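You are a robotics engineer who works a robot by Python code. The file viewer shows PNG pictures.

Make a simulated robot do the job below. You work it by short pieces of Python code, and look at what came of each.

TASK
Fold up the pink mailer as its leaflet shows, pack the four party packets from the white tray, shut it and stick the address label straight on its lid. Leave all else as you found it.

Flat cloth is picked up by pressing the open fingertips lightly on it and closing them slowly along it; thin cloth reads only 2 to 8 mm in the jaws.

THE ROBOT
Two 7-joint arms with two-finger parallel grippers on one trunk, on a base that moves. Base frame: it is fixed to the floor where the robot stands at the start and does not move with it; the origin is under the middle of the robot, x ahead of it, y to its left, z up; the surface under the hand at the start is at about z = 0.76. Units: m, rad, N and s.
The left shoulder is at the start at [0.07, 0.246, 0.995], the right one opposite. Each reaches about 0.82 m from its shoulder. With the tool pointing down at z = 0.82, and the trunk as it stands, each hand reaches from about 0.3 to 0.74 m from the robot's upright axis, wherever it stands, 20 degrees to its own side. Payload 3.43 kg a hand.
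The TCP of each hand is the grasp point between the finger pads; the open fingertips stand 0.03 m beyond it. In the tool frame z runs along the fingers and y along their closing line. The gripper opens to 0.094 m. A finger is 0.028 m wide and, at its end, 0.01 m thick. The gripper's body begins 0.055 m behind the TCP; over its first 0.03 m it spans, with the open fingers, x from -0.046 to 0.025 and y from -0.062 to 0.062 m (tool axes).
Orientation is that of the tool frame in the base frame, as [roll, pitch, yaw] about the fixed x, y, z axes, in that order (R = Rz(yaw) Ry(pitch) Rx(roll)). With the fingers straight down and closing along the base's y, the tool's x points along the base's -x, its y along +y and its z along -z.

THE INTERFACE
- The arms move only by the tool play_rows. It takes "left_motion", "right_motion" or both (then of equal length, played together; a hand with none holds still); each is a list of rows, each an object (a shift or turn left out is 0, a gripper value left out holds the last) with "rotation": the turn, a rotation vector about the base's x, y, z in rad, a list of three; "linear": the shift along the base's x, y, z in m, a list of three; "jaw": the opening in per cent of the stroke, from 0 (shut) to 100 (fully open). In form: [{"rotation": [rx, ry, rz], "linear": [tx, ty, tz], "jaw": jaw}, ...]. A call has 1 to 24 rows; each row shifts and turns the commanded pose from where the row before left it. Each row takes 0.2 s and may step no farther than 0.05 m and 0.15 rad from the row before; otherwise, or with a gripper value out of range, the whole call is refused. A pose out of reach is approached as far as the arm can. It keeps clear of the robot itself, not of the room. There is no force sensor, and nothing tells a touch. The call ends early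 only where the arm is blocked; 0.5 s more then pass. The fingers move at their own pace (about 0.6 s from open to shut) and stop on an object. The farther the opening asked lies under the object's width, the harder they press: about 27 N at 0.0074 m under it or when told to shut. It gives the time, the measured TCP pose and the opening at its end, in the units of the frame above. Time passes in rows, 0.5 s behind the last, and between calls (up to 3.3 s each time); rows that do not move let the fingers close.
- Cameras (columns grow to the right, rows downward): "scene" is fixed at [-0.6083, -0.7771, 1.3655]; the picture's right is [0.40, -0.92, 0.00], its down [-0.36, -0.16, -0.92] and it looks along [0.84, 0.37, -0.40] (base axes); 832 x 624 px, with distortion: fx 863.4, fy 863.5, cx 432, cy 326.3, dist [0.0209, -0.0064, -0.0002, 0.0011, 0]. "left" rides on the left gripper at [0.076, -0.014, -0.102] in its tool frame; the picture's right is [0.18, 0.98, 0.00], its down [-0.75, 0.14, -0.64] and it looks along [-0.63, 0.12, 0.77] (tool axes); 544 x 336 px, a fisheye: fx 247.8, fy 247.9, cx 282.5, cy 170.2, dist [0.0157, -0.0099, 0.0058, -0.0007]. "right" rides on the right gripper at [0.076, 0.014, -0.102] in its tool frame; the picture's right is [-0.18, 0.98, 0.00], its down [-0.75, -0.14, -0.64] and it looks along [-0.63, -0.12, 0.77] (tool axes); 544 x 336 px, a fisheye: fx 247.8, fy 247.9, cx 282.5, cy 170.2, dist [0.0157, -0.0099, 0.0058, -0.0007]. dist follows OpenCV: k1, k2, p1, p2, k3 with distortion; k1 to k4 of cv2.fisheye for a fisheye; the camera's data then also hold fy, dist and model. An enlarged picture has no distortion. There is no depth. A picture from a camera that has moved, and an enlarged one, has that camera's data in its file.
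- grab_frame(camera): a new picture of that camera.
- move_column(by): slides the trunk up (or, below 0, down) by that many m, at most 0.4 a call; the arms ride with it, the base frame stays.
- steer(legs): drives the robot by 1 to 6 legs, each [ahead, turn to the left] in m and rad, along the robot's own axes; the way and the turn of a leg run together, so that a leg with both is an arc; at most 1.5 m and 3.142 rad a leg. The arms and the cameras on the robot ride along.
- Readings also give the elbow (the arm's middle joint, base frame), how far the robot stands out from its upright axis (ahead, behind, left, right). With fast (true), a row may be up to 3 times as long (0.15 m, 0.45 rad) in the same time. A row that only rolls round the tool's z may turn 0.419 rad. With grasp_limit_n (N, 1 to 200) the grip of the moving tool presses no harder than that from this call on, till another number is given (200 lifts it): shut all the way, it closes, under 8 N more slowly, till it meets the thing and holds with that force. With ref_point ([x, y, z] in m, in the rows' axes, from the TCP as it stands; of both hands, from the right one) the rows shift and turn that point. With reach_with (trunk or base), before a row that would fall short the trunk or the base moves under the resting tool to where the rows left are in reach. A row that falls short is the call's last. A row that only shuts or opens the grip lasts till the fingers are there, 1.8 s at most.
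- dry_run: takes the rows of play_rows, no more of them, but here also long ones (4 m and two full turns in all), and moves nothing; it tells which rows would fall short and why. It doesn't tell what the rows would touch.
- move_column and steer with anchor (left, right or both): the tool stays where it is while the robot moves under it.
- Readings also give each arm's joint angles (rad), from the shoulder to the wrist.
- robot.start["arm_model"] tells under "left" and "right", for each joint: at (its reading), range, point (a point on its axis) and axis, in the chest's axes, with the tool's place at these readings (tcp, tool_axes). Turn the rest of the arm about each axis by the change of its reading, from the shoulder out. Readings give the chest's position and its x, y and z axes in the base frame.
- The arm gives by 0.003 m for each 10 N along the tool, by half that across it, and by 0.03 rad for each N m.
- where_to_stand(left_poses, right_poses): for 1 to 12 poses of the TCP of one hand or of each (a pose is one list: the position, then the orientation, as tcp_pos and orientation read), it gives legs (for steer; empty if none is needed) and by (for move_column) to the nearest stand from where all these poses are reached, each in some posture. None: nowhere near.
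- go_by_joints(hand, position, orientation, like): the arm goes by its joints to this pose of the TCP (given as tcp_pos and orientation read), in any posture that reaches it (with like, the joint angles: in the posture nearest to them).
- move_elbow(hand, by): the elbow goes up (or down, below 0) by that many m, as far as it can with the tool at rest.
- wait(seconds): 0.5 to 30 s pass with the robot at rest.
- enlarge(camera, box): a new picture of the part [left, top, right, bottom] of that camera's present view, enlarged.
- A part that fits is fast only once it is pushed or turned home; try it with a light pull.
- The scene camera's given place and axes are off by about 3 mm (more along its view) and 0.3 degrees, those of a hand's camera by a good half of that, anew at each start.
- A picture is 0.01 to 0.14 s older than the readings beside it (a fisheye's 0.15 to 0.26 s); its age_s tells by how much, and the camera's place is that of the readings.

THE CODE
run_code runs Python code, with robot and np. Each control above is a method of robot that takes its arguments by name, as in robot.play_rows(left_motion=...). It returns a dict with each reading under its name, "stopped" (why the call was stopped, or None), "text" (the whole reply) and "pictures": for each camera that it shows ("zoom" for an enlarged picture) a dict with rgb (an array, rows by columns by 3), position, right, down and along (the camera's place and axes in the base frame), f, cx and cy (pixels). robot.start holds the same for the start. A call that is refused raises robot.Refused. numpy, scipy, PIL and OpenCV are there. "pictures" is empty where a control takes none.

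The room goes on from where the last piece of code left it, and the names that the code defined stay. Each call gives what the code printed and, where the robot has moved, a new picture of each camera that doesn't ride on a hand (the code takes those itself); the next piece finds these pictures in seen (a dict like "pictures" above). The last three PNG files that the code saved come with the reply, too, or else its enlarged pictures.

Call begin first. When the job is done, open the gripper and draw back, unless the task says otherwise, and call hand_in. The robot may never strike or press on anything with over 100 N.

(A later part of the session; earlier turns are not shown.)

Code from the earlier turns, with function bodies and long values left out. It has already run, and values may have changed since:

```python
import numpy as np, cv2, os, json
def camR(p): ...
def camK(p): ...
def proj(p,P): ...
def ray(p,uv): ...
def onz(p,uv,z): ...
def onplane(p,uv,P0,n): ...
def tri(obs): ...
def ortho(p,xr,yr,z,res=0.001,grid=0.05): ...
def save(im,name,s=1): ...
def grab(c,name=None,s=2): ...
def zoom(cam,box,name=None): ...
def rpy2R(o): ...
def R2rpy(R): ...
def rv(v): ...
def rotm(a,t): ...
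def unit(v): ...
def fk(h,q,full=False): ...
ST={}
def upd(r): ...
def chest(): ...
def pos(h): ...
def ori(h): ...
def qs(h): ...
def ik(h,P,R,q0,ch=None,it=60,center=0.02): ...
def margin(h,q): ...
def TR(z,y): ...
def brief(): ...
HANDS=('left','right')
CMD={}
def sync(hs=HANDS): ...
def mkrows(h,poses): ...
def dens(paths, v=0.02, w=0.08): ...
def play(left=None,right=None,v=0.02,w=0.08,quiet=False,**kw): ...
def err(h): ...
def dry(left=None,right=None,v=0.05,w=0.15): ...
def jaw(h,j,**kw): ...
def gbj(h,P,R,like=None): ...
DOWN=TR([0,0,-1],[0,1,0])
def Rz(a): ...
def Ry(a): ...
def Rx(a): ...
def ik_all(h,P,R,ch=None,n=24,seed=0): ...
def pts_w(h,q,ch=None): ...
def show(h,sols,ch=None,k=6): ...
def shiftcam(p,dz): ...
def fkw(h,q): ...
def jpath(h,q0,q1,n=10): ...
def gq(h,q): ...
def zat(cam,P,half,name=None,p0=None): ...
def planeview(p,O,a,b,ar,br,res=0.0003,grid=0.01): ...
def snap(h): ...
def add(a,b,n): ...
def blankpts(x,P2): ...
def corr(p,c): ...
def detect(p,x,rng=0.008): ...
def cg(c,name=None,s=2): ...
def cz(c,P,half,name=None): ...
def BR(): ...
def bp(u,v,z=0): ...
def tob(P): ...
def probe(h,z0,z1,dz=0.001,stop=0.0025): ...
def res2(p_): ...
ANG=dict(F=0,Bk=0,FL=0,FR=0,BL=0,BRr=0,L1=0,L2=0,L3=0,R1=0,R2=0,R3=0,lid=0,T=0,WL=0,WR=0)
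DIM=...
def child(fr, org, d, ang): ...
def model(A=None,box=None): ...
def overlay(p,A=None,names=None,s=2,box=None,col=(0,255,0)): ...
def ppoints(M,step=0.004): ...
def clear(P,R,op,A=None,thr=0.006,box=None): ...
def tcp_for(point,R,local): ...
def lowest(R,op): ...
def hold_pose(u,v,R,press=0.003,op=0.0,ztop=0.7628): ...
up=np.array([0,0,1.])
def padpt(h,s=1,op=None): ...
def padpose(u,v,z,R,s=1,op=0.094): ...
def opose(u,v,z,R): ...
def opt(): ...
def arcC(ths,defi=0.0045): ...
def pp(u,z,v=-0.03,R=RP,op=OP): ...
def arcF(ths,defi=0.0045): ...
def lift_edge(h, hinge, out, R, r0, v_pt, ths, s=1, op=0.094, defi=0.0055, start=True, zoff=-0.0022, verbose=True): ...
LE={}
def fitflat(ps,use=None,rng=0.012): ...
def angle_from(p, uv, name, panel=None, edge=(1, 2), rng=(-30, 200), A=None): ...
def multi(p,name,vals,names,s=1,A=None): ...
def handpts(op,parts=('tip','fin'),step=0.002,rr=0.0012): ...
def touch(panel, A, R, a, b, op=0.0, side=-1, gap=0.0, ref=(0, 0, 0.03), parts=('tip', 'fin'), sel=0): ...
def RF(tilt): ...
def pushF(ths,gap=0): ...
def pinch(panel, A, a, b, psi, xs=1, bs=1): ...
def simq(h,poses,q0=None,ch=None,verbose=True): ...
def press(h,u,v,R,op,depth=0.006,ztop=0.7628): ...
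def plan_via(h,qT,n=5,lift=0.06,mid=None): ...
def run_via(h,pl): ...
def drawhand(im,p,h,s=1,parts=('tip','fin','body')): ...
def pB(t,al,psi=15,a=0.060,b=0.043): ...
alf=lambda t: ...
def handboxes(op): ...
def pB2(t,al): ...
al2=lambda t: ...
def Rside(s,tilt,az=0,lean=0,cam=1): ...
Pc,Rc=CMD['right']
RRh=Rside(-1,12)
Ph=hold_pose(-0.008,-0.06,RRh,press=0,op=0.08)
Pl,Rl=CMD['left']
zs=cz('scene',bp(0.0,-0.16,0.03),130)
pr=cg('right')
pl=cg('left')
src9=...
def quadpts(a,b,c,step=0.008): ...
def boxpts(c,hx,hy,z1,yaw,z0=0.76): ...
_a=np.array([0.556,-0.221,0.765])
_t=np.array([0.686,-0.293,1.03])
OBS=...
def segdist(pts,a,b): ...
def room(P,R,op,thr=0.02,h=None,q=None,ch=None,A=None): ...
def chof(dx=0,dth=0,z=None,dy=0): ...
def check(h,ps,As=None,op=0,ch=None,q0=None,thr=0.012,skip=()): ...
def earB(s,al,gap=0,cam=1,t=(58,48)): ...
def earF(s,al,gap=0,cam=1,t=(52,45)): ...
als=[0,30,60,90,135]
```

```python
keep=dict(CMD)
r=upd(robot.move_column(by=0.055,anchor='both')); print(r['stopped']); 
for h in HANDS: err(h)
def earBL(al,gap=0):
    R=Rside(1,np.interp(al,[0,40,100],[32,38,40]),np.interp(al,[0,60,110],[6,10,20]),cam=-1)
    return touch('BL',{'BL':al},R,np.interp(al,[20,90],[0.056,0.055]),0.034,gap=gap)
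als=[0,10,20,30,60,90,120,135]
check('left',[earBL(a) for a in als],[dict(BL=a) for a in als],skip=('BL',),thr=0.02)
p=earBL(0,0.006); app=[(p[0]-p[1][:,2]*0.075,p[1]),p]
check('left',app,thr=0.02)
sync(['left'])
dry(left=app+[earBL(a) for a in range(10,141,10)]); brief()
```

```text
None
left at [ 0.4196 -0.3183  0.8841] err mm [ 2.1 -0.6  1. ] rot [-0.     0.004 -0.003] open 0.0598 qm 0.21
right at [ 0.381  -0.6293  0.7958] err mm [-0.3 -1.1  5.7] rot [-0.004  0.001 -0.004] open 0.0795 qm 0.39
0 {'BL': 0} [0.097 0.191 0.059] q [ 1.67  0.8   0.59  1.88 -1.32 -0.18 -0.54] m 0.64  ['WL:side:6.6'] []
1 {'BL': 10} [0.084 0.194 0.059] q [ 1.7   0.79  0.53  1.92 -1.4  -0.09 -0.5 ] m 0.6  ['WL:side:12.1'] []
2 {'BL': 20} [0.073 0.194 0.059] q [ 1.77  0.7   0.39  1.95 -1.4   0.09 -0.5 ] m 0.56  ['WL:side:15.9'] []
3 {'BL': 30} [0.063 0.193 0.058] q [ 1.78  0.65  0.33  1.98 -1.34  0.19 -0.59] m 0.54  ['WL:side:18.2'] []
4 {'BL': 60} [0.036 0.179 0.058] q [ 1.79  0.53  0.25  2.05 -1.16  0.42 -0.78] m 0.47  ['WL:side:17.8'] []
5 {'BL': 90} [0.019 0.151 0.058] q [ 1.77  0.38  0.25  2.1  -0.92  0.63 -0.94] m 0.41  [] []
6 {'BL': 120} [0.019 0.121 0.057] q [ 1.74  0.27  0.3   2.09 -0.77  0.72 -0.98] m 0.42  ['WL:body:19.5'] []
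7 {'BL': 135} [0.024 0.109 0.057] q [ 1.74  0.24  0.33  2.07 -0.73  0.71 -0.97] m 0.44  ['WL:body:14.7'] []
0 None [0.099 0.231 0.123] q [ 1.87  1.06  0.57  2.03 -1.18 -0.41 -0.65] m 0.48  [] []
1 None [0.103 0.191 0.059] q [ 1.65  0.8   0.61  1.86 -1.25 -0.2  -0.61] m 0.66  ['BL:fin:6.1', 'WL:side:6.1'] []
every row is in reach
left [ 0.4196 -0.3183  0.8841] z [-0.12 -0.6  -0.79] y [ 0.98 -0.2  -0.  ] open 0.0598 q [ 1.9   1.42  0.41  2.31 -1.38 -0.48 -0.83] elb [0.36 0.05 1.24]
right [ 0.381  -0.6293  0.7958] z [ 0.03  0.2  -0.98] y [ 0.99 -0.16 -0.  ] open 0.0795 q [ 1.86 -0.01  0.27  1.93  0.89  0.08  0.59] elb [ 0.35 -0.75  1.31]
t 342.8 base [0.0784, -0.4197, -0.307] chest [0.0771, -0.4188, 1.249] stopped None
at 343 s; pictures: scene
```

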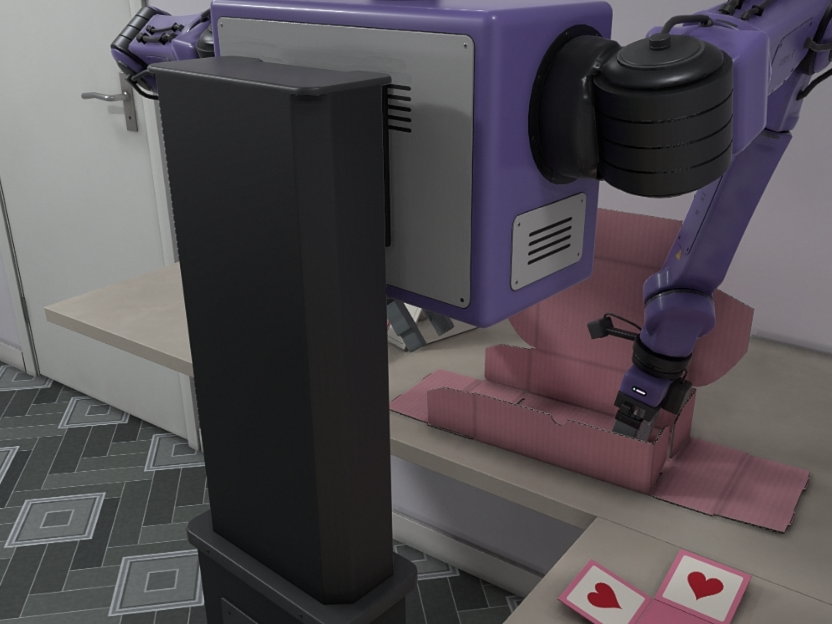

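```python
play(left=[(None,None,0),(app[0][0]+up*0.01,app[0][1]),app[0],app[1]],v=0.012)
play(left=[earBL(a) for a in range(0,71,6)],v=0.008)
save(overlay(cz('scene',bp(0.03,0.12,0.05),100),dict(BL=66),s=1),'a.png')
play(left=[earBL(a) for a in list(range(72,134,6))+[135,135]],v=0.008)
save(multi(cz('scene',bp(0.03,0.1,0.05),70),'BL',[120,130,140],['BL']),'b.png')
play(left=[earBL(a) for a in (125,110,95,80,70)],v=0.008); upd(robot.wait(seconds=0.5))
save(multi(cz('scene',bp(0.03,0.1,0.05),70),'BL',[80,90,100],['BL','base']),'c.png')
```

```text
left at [ 0.5282 -0.3898  0.8213] err mm [-2.8 -0.9  0.7] rot [-0.     0.002 -0.002] open 0.0 qm 0.64
left at [ 0.4548 -0.3941  0.8193] err mm [-3.2  0.3  0.2] rot [-0.002 -0.007  0.007] open 0.0 qm 0.43
left at [ 0.4369 -0.457   0.8195] err mm [-3.3  1.3  0.7] rot [ 0.002  0.002 -0.001] open 0.0 qm 0.42
left at [ 0.4526 -0.3976  0.8197] err mm [-2.1 -0.2  0.6] rot [-0.001  0.002  0.002] open 0.0 qm 0.42
at 357 s; pictures: scene, a.png, b.png, c.png
```

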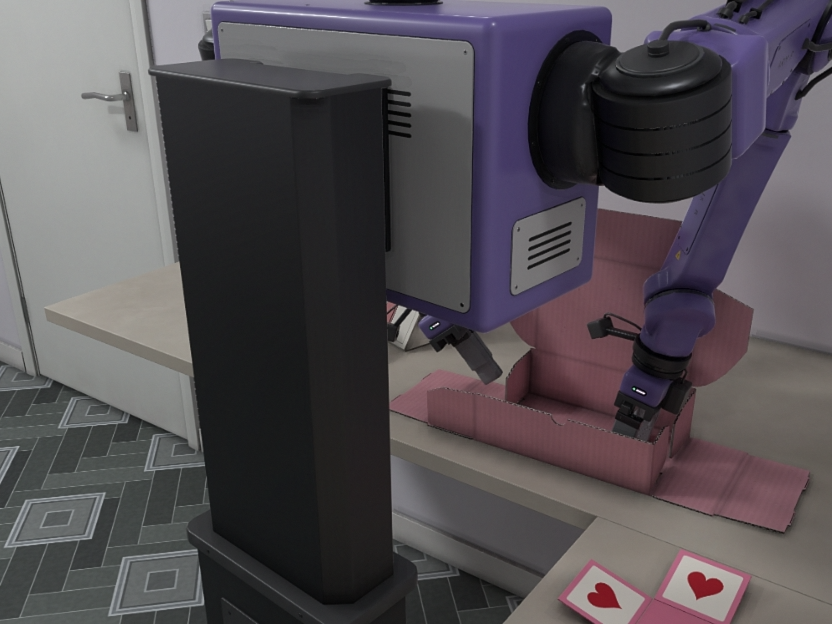

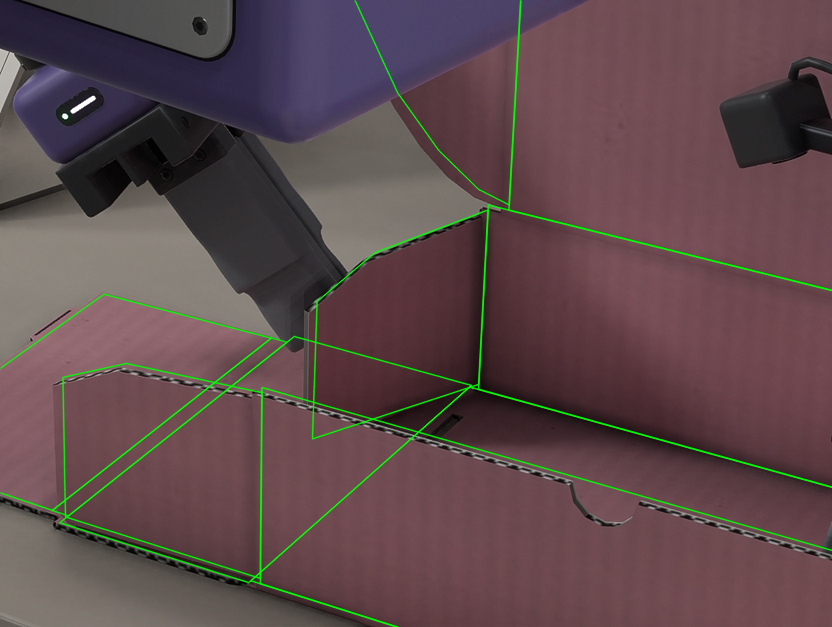

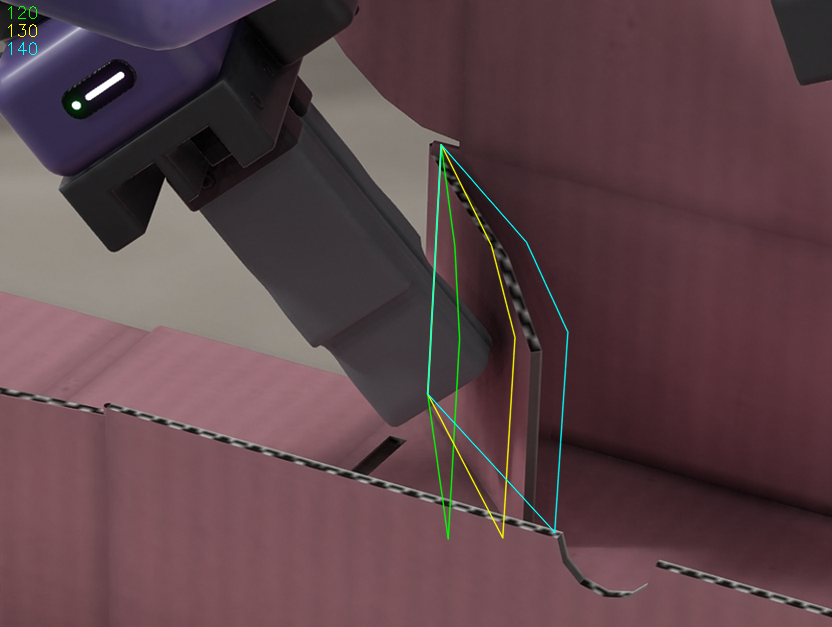

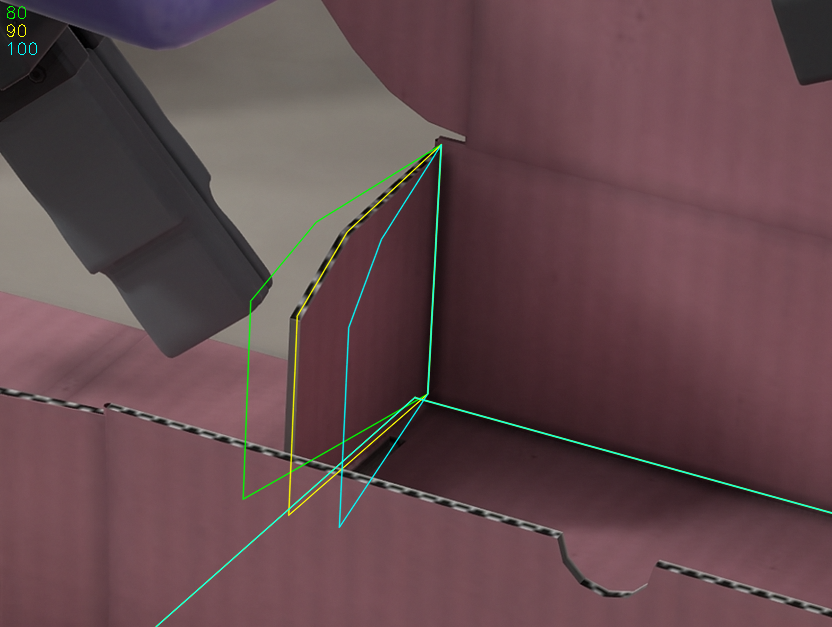

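```python
CMD['left']=(CMD['left'][0]+np.array([-0.0023,0,0.0003]),CMD['left'][1])
ANG['BL']=90; ANG['F']=87
def earFL(al,gap=0):
    R=Rside(1,np.interp(al,[0,40,100],[34,38,40]),np.interp(al,[0,60,110],[-2,-6,-14]),cam=-1)
    return touch('FL',{'FL':al},R,np.interp(al,[20,90],[0.056,0.054]),0.034,gap=gap)
als=[0,20,60,90,120,135]
Pc,Rc=CMD['left']; p=earFL(0,0.006)
app=[(Pc-Rc[:,2]*0.07,Rc),(p[0]-p[1][:,2]*0.07,p[1]),p]
q=check('left',app,thr=0.02)
check('left',[earFL(a) for a in als],[dict(FL=a) for a in als],skip=('FL',),thr=0.02,q0=q)
r=dry(left=app+[earFL(a) for a in range(10,141,10)])
if 'every row' in r['text']:
    play(left=app,v=0.012)
    play(left=[earFL(a) for a in list(range(0,134,6))+[135,135]],v=0.008)
    save(multi(cz('scene',bp(-0.03,0.1,0.05),70),'FL',[120,130,140],['FL']),'b.png')
    play(left=[earFL(a) for a in (125,110,95,80,70)],v=0.008); upd(robot.wait(seconds=0.5))
    save(multi(cz('scene',bp(-0.03,0.1,0.05),70),'FL',[80,90,100],['FL','F']),'c.png')
```

```text
0 None [0.017 0.214 0.112] q [ 2.07  0.66  0.07  2.28 -1.2   0.39 -0.78] m 0.24  [] []
1 None [-0.104  0.231  0.116] q [ 2.01  0.47 -0.07  2.48 -1.16  0.6  -1.15] m 0.03 FAIL [] []
2 None [-0.106  0.192  0.057] q [ 1.75  0.34  0.12  2.34 -0.93  0.72 -1.32] m 0.17  ['FL:fin:6.7'] []
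0 {'FL': 0} [-0.1    0.192  0.058] q [ 1.77  0.35  0.12  2.34 -0.94  0.69 -1.3 ] m 0.18  [] []
1 {'FL': 20} [-0.076  0.195  0.058] q [ 1.8   0.45  0.13  2.28 -1.07  0.56 -1.18] m 0.23  [] []
2 {'FL': 60} [-0.04   0.179  0.059] q [ 1.79  0.57  0.23  2.17 -1.25  0.34 -0.95] m 0.34  [] []
3 {'FL': 90} [-0.023  0.151  0.06 ] q [ 1.71  0.64  0.41  2.09 -1.43  0.11 -0.73] m 0.42  [] []
4 {'FL': 120} [-0.023  0.123  0.06 ] q [ 1.63  0.62  0.54  2.05 -1.46  0.01 -0.67] m 0.47  ['BL:fin:11.0'] []
5 {'FL': 135} [-0.028  0.11   0.059] q [ 1.7   0.46  0.44  2.05 -1.36  0.16 -0.72] m 0.47  ['BL:fin:12.7'] []
every row is in reach
left at [ 0.3251 -0.3584  0.8182] err mm [ 0.3 -1.7 -0.7] rot [-0.006  0.002 -0.   ] open 0.0 qm 0.19
left at [ 0.3906 -0.4498  0.822 ] err mm [ 0.8 -0.6  1.1] rot [-0.     0.002  0.003] open 0.0 qm 0.5
left at [ 0.3946 -0.3883  0.8216] err mm [0.5 0.1 0.5] rot [-0.002  0.001  0.001] open 0.0 qm 0.42
at 371 s; pictures: scene, b.png, c.png
```

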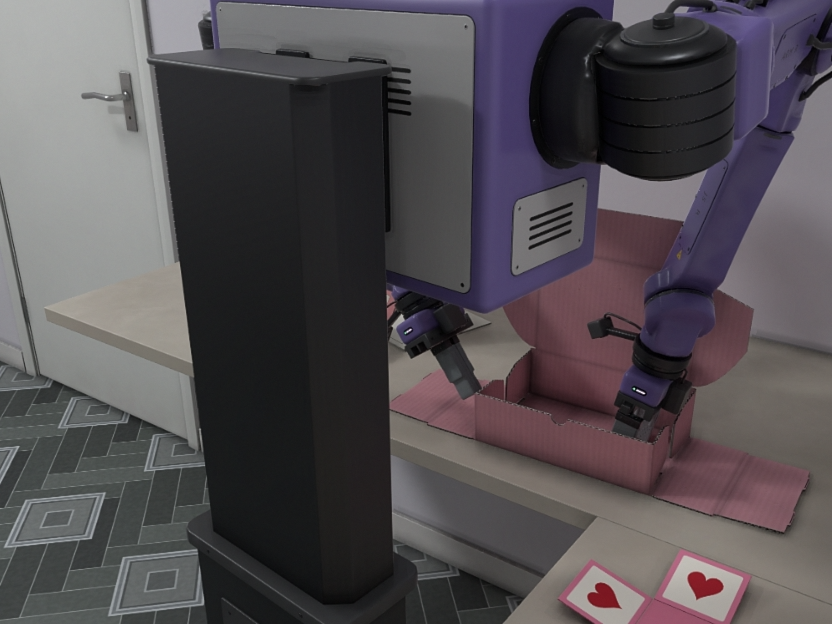

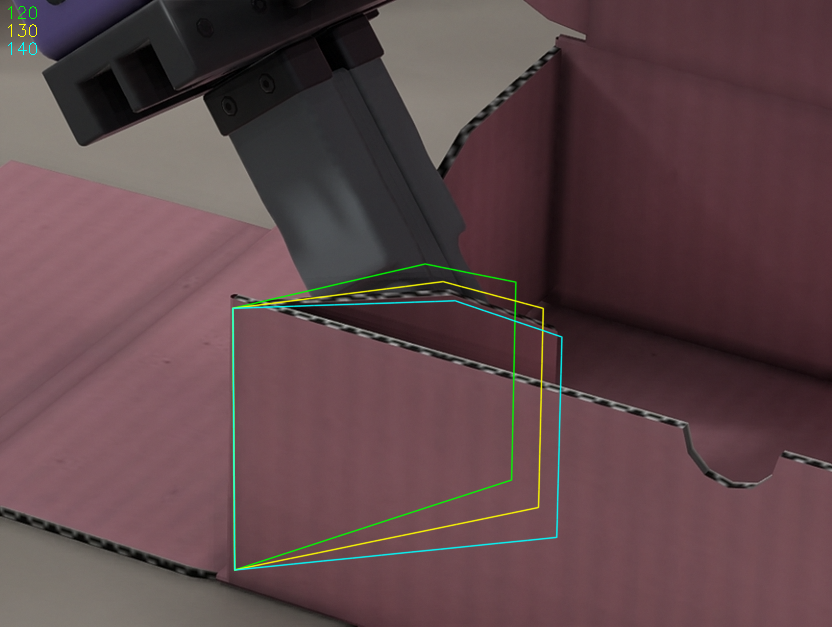

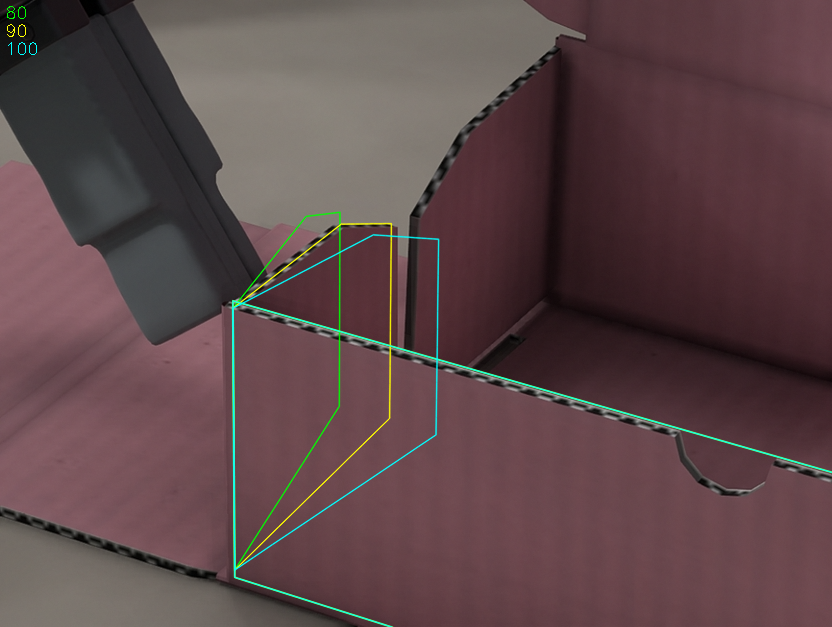

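```python
ANG['FL']=91; ANG['F']=86.5
Pc,Rc=CMD['left']
RLv=BR()@Rx(-2.5)@DOWN
play(left=[(Pc-Rc[:,2]*0.04+up*0.02,Rc),(bp(0,0.235,0.10),BR()@Rz(-45)@DOWN,100),(bp(0,0.235,0.08),RLv)],v=0.015,w=0.12)
Pr,Rr=CMD['right']
Pm=bp(-0.02,-0.06,0.135)
pth=[(Pr+up*0.02,Rr),(Pm,Rr),(Pm,BR()@Rz(-45)@DOWN),(Pm,BR()@DOWN),(Pm,BR()@Rz(45)@DOWN),(Pm,BR()@Rz(90)@DOWN)]
check('right',pth,op=0.08); r=dry(right=pth)
if 'every row' in r['text']: play(right=pth,v=0.015,w=0.12)
upd(robot.wait(seconds=0.5))
zs=cz('scene',bp(0.0,0,0.03),220); pr=cg('right'); pl=cg('left')
fitflat([zs,pl,pr],use=[2,3,4],rng=0.01)
save(overlay(zs,s=1),'a.png'); save(overlay(pr),'b.png'); save(overlay(pl),'c.png'); brief()
```

```text
left at [ 0.4369 -0.3296  0.8408] err mm [ 1.2  0.6 -0.6] rot [ 0.001 -0.001  0.006] open 0.0938 qm 0.32
0 None [-0.009 -0.068  0.049] q [ 1.87 -0.02  0.27  1.93  0.9   0.07  0.59] m 0.38  [] []
1 None [-0.02  -0.06   0.135] q [ 2.21 -0.11  0.29  2.16  1.02 -0.06  0.68] m 0.29  [] []
2 None [-0.02  -0.06   0.135] q [ 2.29 -0.37  0.32  2.13 -0.03 -0.11  1.2 ] m 0.03  [] []
3 None [-0.02  -0.06   0.135] q [ 2.27 -0.33  0.33  2.13 -0.42 -0.12  0.78] m 0.07  [] []
4 None [-0.02  -0.06   0.135] q [ 2.25 -0.27  0.35  2.14 -0.8  -0.16  0.36] m 0.13  [] []
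5 None [-0.02  -0.06   0.135] q [ 2.21 -0.16  0.39  2.14 -1.15 -0.27 -0.09] m 0.24  [] []
every row is in reach
right at [ 0.3698 -0.6204  0.8959] err mm [-2.  -1.5 -0.5] rot [-0.001 -0.009 -0.229] open 0.0797 qm -0.0
fit [ 0.4002 -0.5622 -8.5277] n 48 med 0.20302222980097692 shift [-0.4427  0.2134]
left [ 0.4378 -0.3308  0.841 ] z [-0.01 -0.04 -1.  ] y [ 0.14  0.99 -0.04] open 0.0938 q [ 2.04 -0.06  0.12  2.2   0.2   0.21 -0.04] elb [ 0.47 -0.31  1.37]
right [ 0.3699 -0.6199  0.896 ] z [ 0.01 -0.   -1.  ] y [-0.93  0.37 -0.01] open 0.0797 q [ 2.14 -0.    0.46  2.15  1.53  0.44 -3.  ] elb [ 0.32 -0.74  1.4 ]
t 386.4 base [0.0784, -0.4197, -0.307] chest [0.0775, -0.4182, 1.2614] stopped None
at 386 s; pictures: scene, a.png, b.png, c.png
```

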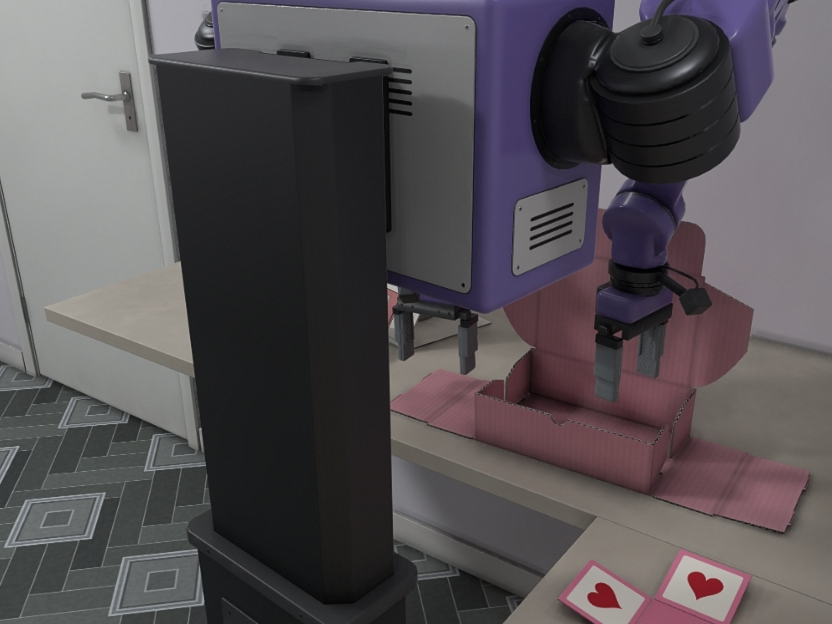

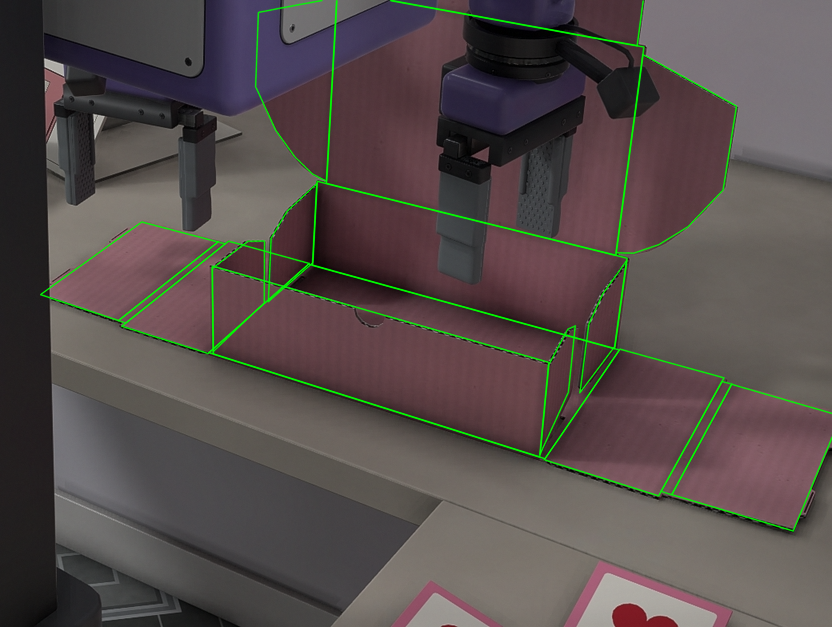

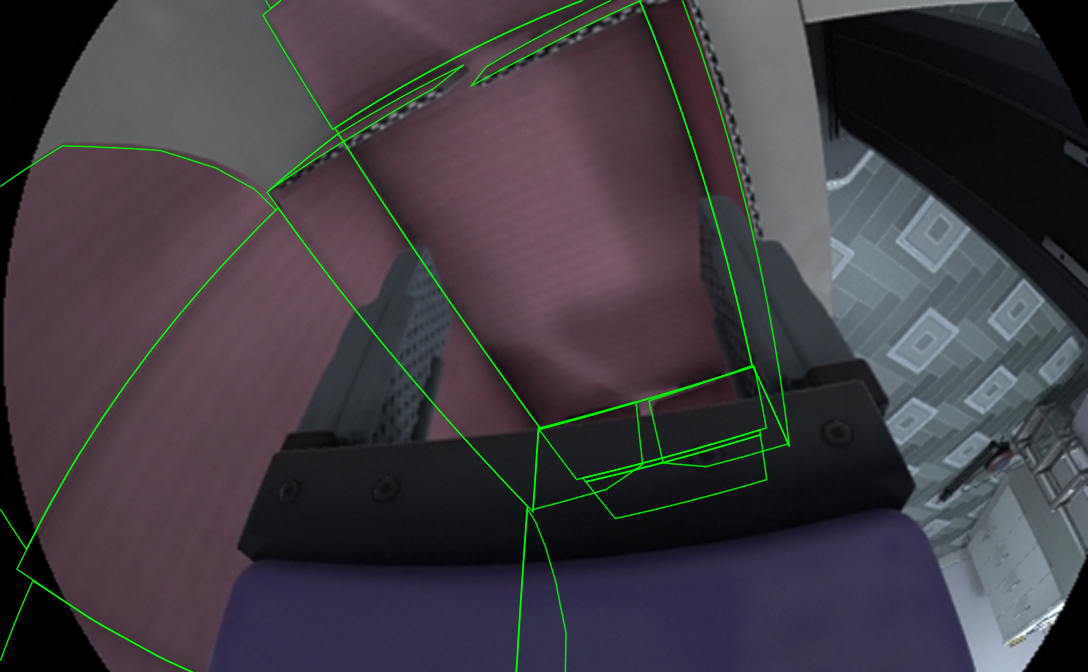

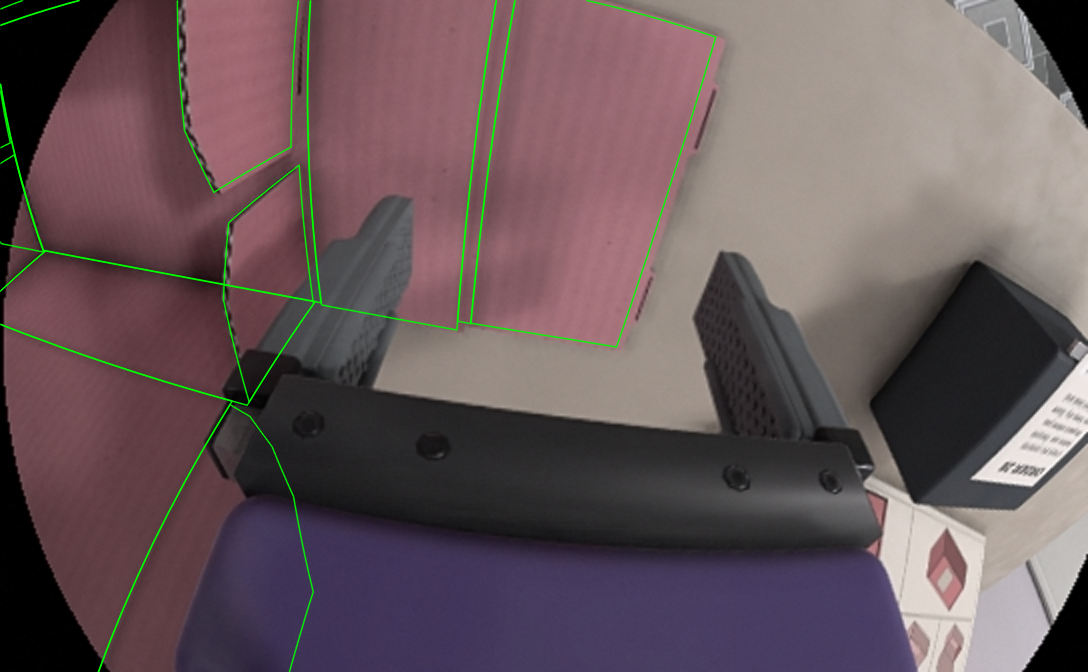

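```python
Pm=bp(-0.035,-0.11,0.165); Rm=BR()@Rz(70)@DOWN
gbj('right',Pm,Rm,like=qs('right')); print(qs('right'))
s=[q for q in ik_all('right',Pm,BR()@Rz(90)@DOWN,n=60) if q[5]<0]; show('right',s,k=8)
qT=min(s,key=lambda q:abs(q[0]-2.0)+abs(q[4]+1.4))
pl_=plan_via('right',qT,n=6,lift=0.0)
```

```text
right at [ 0.3521 -0.6657  0.9266] err mm [2.9 0.1 0.2] rot [-0.004 -0.008 -0.004] open 0.0797 qm 0.01
[ 2.297  0.087  0.344  2.29   1.597  0.367 -2.995]
   [ 2.37 -0.14  0.27  2.29 -0.84 -0.13 -0.53] m 0.23 elb [ 0.3  -0.69  1.45]
   [ 2.36 -0.13  0.27  2.29 -0.93 -0.14 -0.44] m 0.23 elb [ 0.3  -0.7   1.45]
   [ 0.88  0.97  1.76  2.29 -1.53 -1.85  0.15] m 0.23 elb [ 0.14 -0.93  1.15]
   [ 0.38  0.82  2.26  2.29 -1.54 -2.21  0.16] m 0.23 elb [ 0.1  -0.89  1.07]
   [ 1.37  0.95  1.26  2.29 -1.52 -1.55  0.14] m 0.23 elb [ 0.18 -0.94  1.22]
   [ 1.96  0.66  0.67  2.29 -1.49 -1.03  0.11] m 0.23 elb [ 0.24 -0.9   1.33]
   [ 1.7   0.84  0.93  2.29 -1.51 -1.31  0.13] m 0.23 elb [ 0.21 -0.93  1.27]
   [ 0.86  0.97  1.77  2.29 -1.53 -1.86  0.15] m 0.23 elb [ 0.14 -0.93  1.15]
0.17 [ 0.352 -0.666  0.927] [ 0.13  0.26 -0.96] [ 2.27  0.32  0.23  2.33  0.96  0.12 -2.54] 0.0 []
0.33 [ 0.351 -0.666  0.927] [ 0.06  0.5  -0.87] [ 2.22  0.44  0.16  2.23  0.46 -0.25 -2.07] 0.0 []
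0.5 [ 0.351 -0.666  0.927] [-0.12  0.58 -0.81] [ 2.12  0.57  0.27  2.08 -0.01 -0.58 -1.56] 0.0 []
0.67 [ 0.35  -0.666  0.926] [-0.27  0.47 -0.84] [ 2.02  0.63  0.46  2.02 -0.41 -0.82 -1.1 ] 0.0 []
0.83 [ 0.35  -0.666  0.926] [-0.25  0.25 -0.94] [ 2.01  0.61  0.57  2.1  -0.84 -0.88 -0.63] 0.0 []
1.0 [ 0.349 -0.666  0.926] [ 0.  0. -1.] [ 2.03  0.59  0.61  2.29 -1.48 -0.94  0.1 ] 0.0 []
at 388 s; pictures: scene
```

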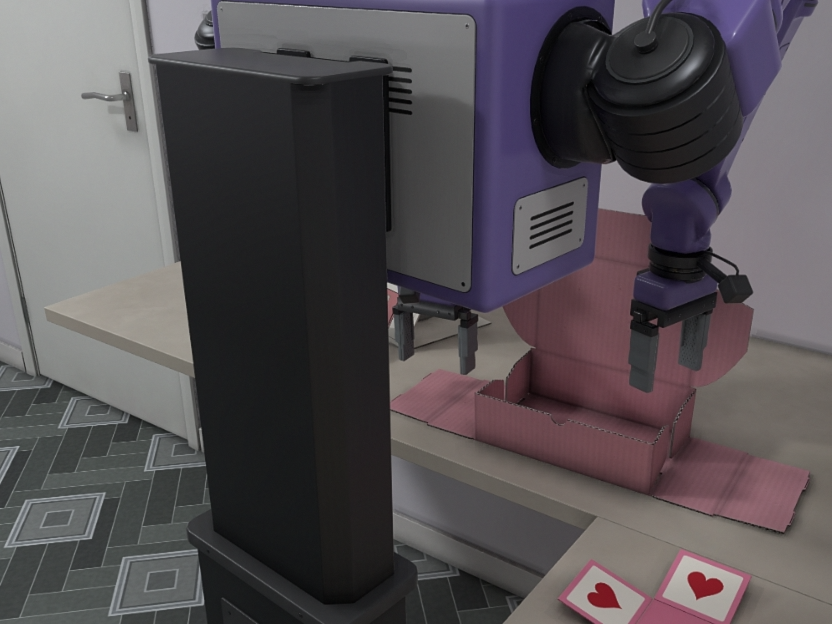

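```python
run_via('right',pl_)
RRh=Rside(-1,6,cam=-1)
Ph=hold_pose(-0.005,-0.045,RRh,press=0,op=0.08); print(clear(Ph,RRh,0.08,thr=0.02))
play(right=[(Ph+up*0.10,RRh),(Ph+up*0.03,RRh)],v=0.015)
press('right',-0.005,-0.045,RRh,0.08,depth=0.008)
RLv=BR()@Rx(-2.5)@DOWN
Pe=tcp_for(bp(0,0.284,0.03),RLv,[0,0.047,0.03])
s=[q for q in ik_all('left',Pe,RLv,n=60) if q[5]<0]; show('left',s,k=8)
qT=min(s,key=lambda q:abs(q[0]-1.7)+abs(q[4]+1.5))
pl_=plan_via('left',qT,n=4,lift=0.02)
for P,R,q in pl_: print(room(P,R,0.094,0.03,'left',q))
```

```text
right at [ 0.3497 -0.6672  0.9278] err mm [ 0.5 -1.4  1.4] rot [-0.001  0.003 -0.   ] open 0.0797 qm 0.22
[ 2.086  0.525  0.562  2.29  -1.454 -0.866  0.075]
['base:tip:0.0', 'F:fin:19.2', 'table:tip:2.8']
right at [ 0.3891 -0.6092  0.8252] err mm [ 1.  -0.1  1.1] rot [0.003 0.003 0.001] open 0.0797 qm 0.56
right press err [ 1.1 -0.9  7.6] z vs nominal -0.4
   [ 1.9   0.42  0.32  2.18 -2.   -0.55  2.2 ] m 0.33 elb [ 0.5  -0.18  1.31]
   [ 1.75  0.71  0.52  2.18 -1.9  -0.83  2.01] m 0.33 elb [ 0.49 -0.1   1.27]
   [ 1.95  0.25  0.23  2.18 -2.16 -0.4   2.4 ] m 0.33 elb [ 0.5  -0.23  1.33]
   [ 1.52  0.92  0.79  2.18 -1.87 -1.06  1.91] m 0.33 elb [ 0.47 -0.06  1.22]
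   [ 0.93  1.08  1.43  2.18 -1.87 -1.37  1.8 ] m 0.33 elb [ 0.41 -0.01  1.15]
   [ 0.94  1.08  1.41  2.18 -1.87 -1.36  1.8 ] m 0.33 elb [ 0.41 -0.01  1.15]
   [ 0.79  1.09  1.58  2.18 -1.87 -1.43  1.78] m 0.33 elb [ 0.4  -0.01  1.14]
   [ 1.05  1.07  1.3   2.18 -1.87 -1.32  1.82] m 0.33 elb [ 0.42 -0.02  1.16]
0.25 [ 0.436 -0.33   0.849] [-0.31 -0.15 -0.94] [ 2.03  0.33  0.18  2.08 -0.33 -0.31  0.45] 0.0 []
0.5 [ 0.436 -0.329  0.851] [-0.44 -0.11 -0.89] [ 1.89  0.61  0.4   1.98 -0.69 -0.72  0.83] 0.0 ['WL:body:20.8']
0.75 [ 0.436 -0.328  0.841] [-0.33 -0.04 -0.94] [ 1.86  0.63  0.46  2.03 -1.05 -0.73  1.15] 0.0 ['WL:wrist:25.0']
1.0 [ 0.436 -0.327  0.823] [-0.01 -0.04 -1.  ] [ 1.75  0.71  0.52  2.18 -1.9  -0.83  2.01] 0.0 []
[]
[]
[]
[]
at 401 s; pictures: scene
```

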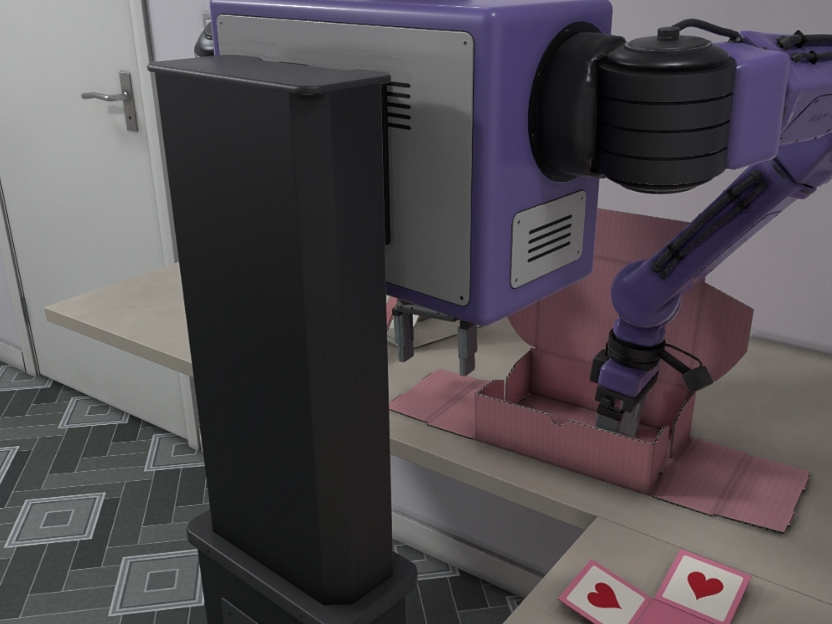

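```python
pl_=plan_via('left',qT,n=4,mid=[-0.03,0.015,0.025])
run_via('left',pl_)
play(left=[(Pe-up*0.02,RLv)],v=0.008); upd(robot.wait(seconds=0.5))
save(overlay(cg('left')),'a.png')
hgL=bp(0,DIM['L']+0.0757,0); outL=BR()[:,1]
ok=lift_edge('left',hgL,outL,RLv,0.0745,None,[3,6,9,12,15,18,21,25],s=1,defi=0.0048)
A=dict(L2=12,L3=12)
save(overlay(cz('scene',bp(0.0,0.2,0.02),90),A,s=1),'b.png'); save(overlay(cg('left'),A),'c.png')
```

```text
0.25 [ 0.415 -0.319  0.853] [-0.31 -0.15 -0.94] [ 2.05  0.32  0.14  2.16 -0.36 -0.24  0.43] 0.0002 []
0.5 [ 0.406 -0.314  0.856] [-0.44 -0.11 -0.89] [ 1.95  0.61  0.32  2.1  -0.76 -0.62  0.84] 0.0 []
0.75 [ 0.415 -0.317  0.845] [-0.33 -0.04 -0.94] [ 1.89  0.65  0.41  2.11 -1.14 -0.69  1.22] 0.0 []
1.0 [ 0.436 -0.327  0.823] [-0.01 -0.04 -1.  ] [ 1.75  0.71  0.52  2.18 -1.9  -0.83  2.01] 0.0 []
left at [ 0.4351 -0.3266  0.8233] err mm [-0.4 -0.1 -0.2] rot [0.    0.002 0.   ] open 0.0938 qm 0.32
[ 1.778  0.682  0.494  2.189 -1.897 -0.799  2.028]
left at [ 0.4349 -0.3257  0.803 ] err mm [-0.6  0.8 -0.4] rot [0.    0.002 0.   ] open 0.0938 qm 0.38
 push 0.0765 [ 0.0781 -0.0009] 0.0938
 push 0.0745 [ 0.0753 -0.0014] 0.0938
 push 0.0725 [ 0.0752 -0.0014] 0.0938
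 push 0.0705 [ 0.0747 -0.0007] 0.0938
 th 3 [0.0731 0.0009] radial err 3.1
 th 6 [0.073 0.004] radial err 3.2
 th 9 [0.0741 0.0075] radial err 4.6
 th 12 [0.0739 0.0108] radial err 4.7
 th 15 [0.0715 0.015 ] radial err 3.2
 th 18 [0.0711 0.0193] radial err 3.9
 th 21 [0.0688 0.0239] radial err 3.2
 th 25 [0.0681 0.0285] radial err 4.2
at 418 s; pictures: scene, a.png, b.png, c.png
```

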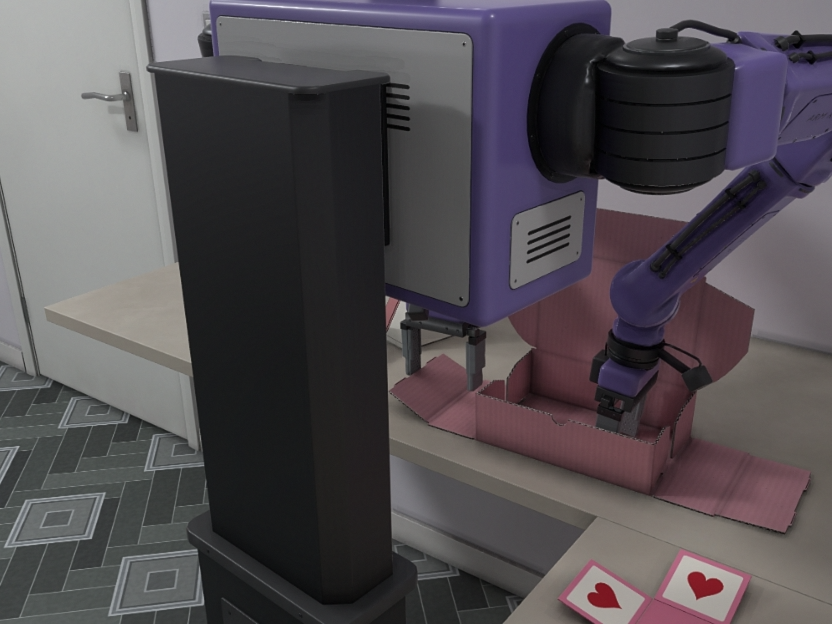

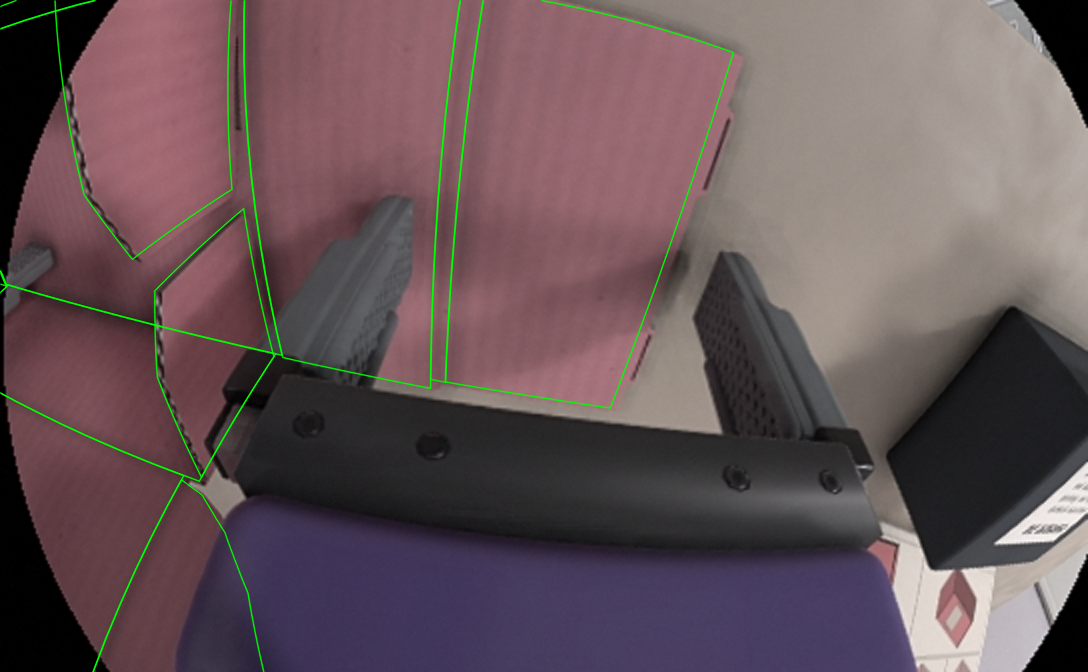

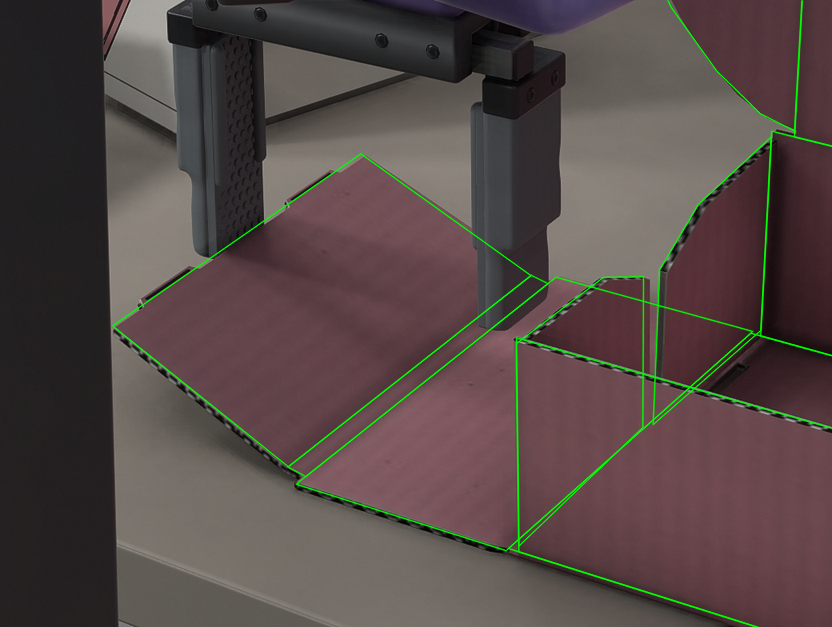

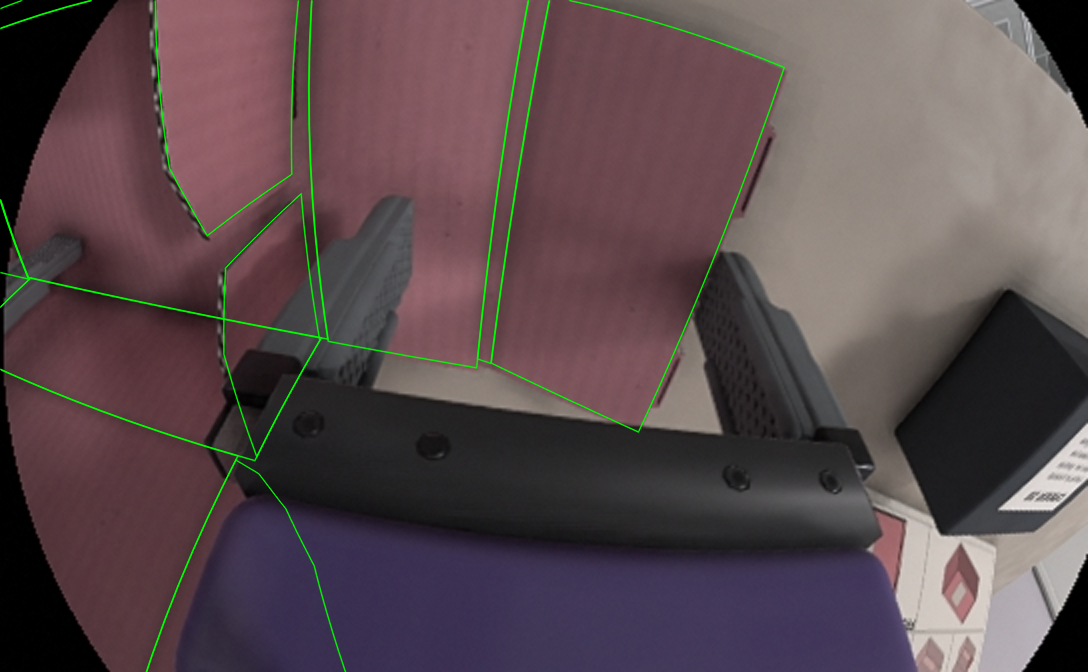

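```python
def arc_on(h,hinge,out,R,r,steps,s,zoff=-0.002):
    for th,op,df in steps:
        t=np.radians(th); a=(r-df)*np.cos(t)+0.0014*np.sin(t); z=(r-df)*np.sin(t)+zoff
        play(**{h:[(tcp_for(hinge+out*a+up*z,R,[0,s*op/2,0.03]),R,op/0.094*100)]},v=0.004,quiet=True)
        d=pos(h)+ori(h)@np.array([0,s*ST[h+'_opening']/2,0.03])-hinge; c=np.array([d@out,d[2]])
        print(' th',th,c,'radial err',round((c-np.array([a,z]))@np.array([np.cos(t),np.sin(t)])*1000,1),ST[h+'_opening'])
for th,df in [(30,0.005),(35,0.0052),(40,0.0052),(45,0.0052),(50,0.0052),(56,0.0052)]:
    if not lift_edge('left',hgL,outL,RLv,0.0745,None,[th],s=1,defi=df,start=False): break
arc_on('left',hgL,outL,RLv,LE['r'],[(61,0.084,0.004),(66,0.074,0.004),(71,0.064,0.004),(76,0.054,0.004),(81,0.044,0.004),(86,0.036,0.004),(92,0.036,0.004),(98,0.036,0.004)],1)
A=dict(L2=49,L3=49)
save(overlay(cz('scene',bp(0.0,0.2,0.04),90),A,s=1),'b.png'); save(overlay(cg('left'),A),'c.png')
```

```text
th 30 [0.0659 0.0344] radial err 5.0
 th 35 [0.0626 0.0397] radial err 5.0
 th 40 [0.0572 0.0439] radial err 3.0
 th 45 [0.0511 0.0481] radial err 1.2
 th 50 [0.0466 0.0516] radial err 0.5
 th 56 [0.0403 0.0565] radial err 0.4
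 th 61 [0.035  0.0609] radial err 0.7 0.0844
 th 66 [0.03   0.0614] radial err -1.1 0.0745
 th 71 [0.0243 0.0645] radial err -0.4 0.0639
 th 76 [0.0196 0.0659] radial err -0.4 0.0546
 th 81 [0.0126 0.0682] radial err 0.4 0.0445
 th 86 [0.007  0.0688] radial err 0.2 0.0357
 th 92 [-0.0006  0.0701] radial err 1.4 0.0361
 th 98 [-0.0085  0.0673] radial err -0.7 0.0361
at 431 s; pictures: scene, b.png, c.png
```

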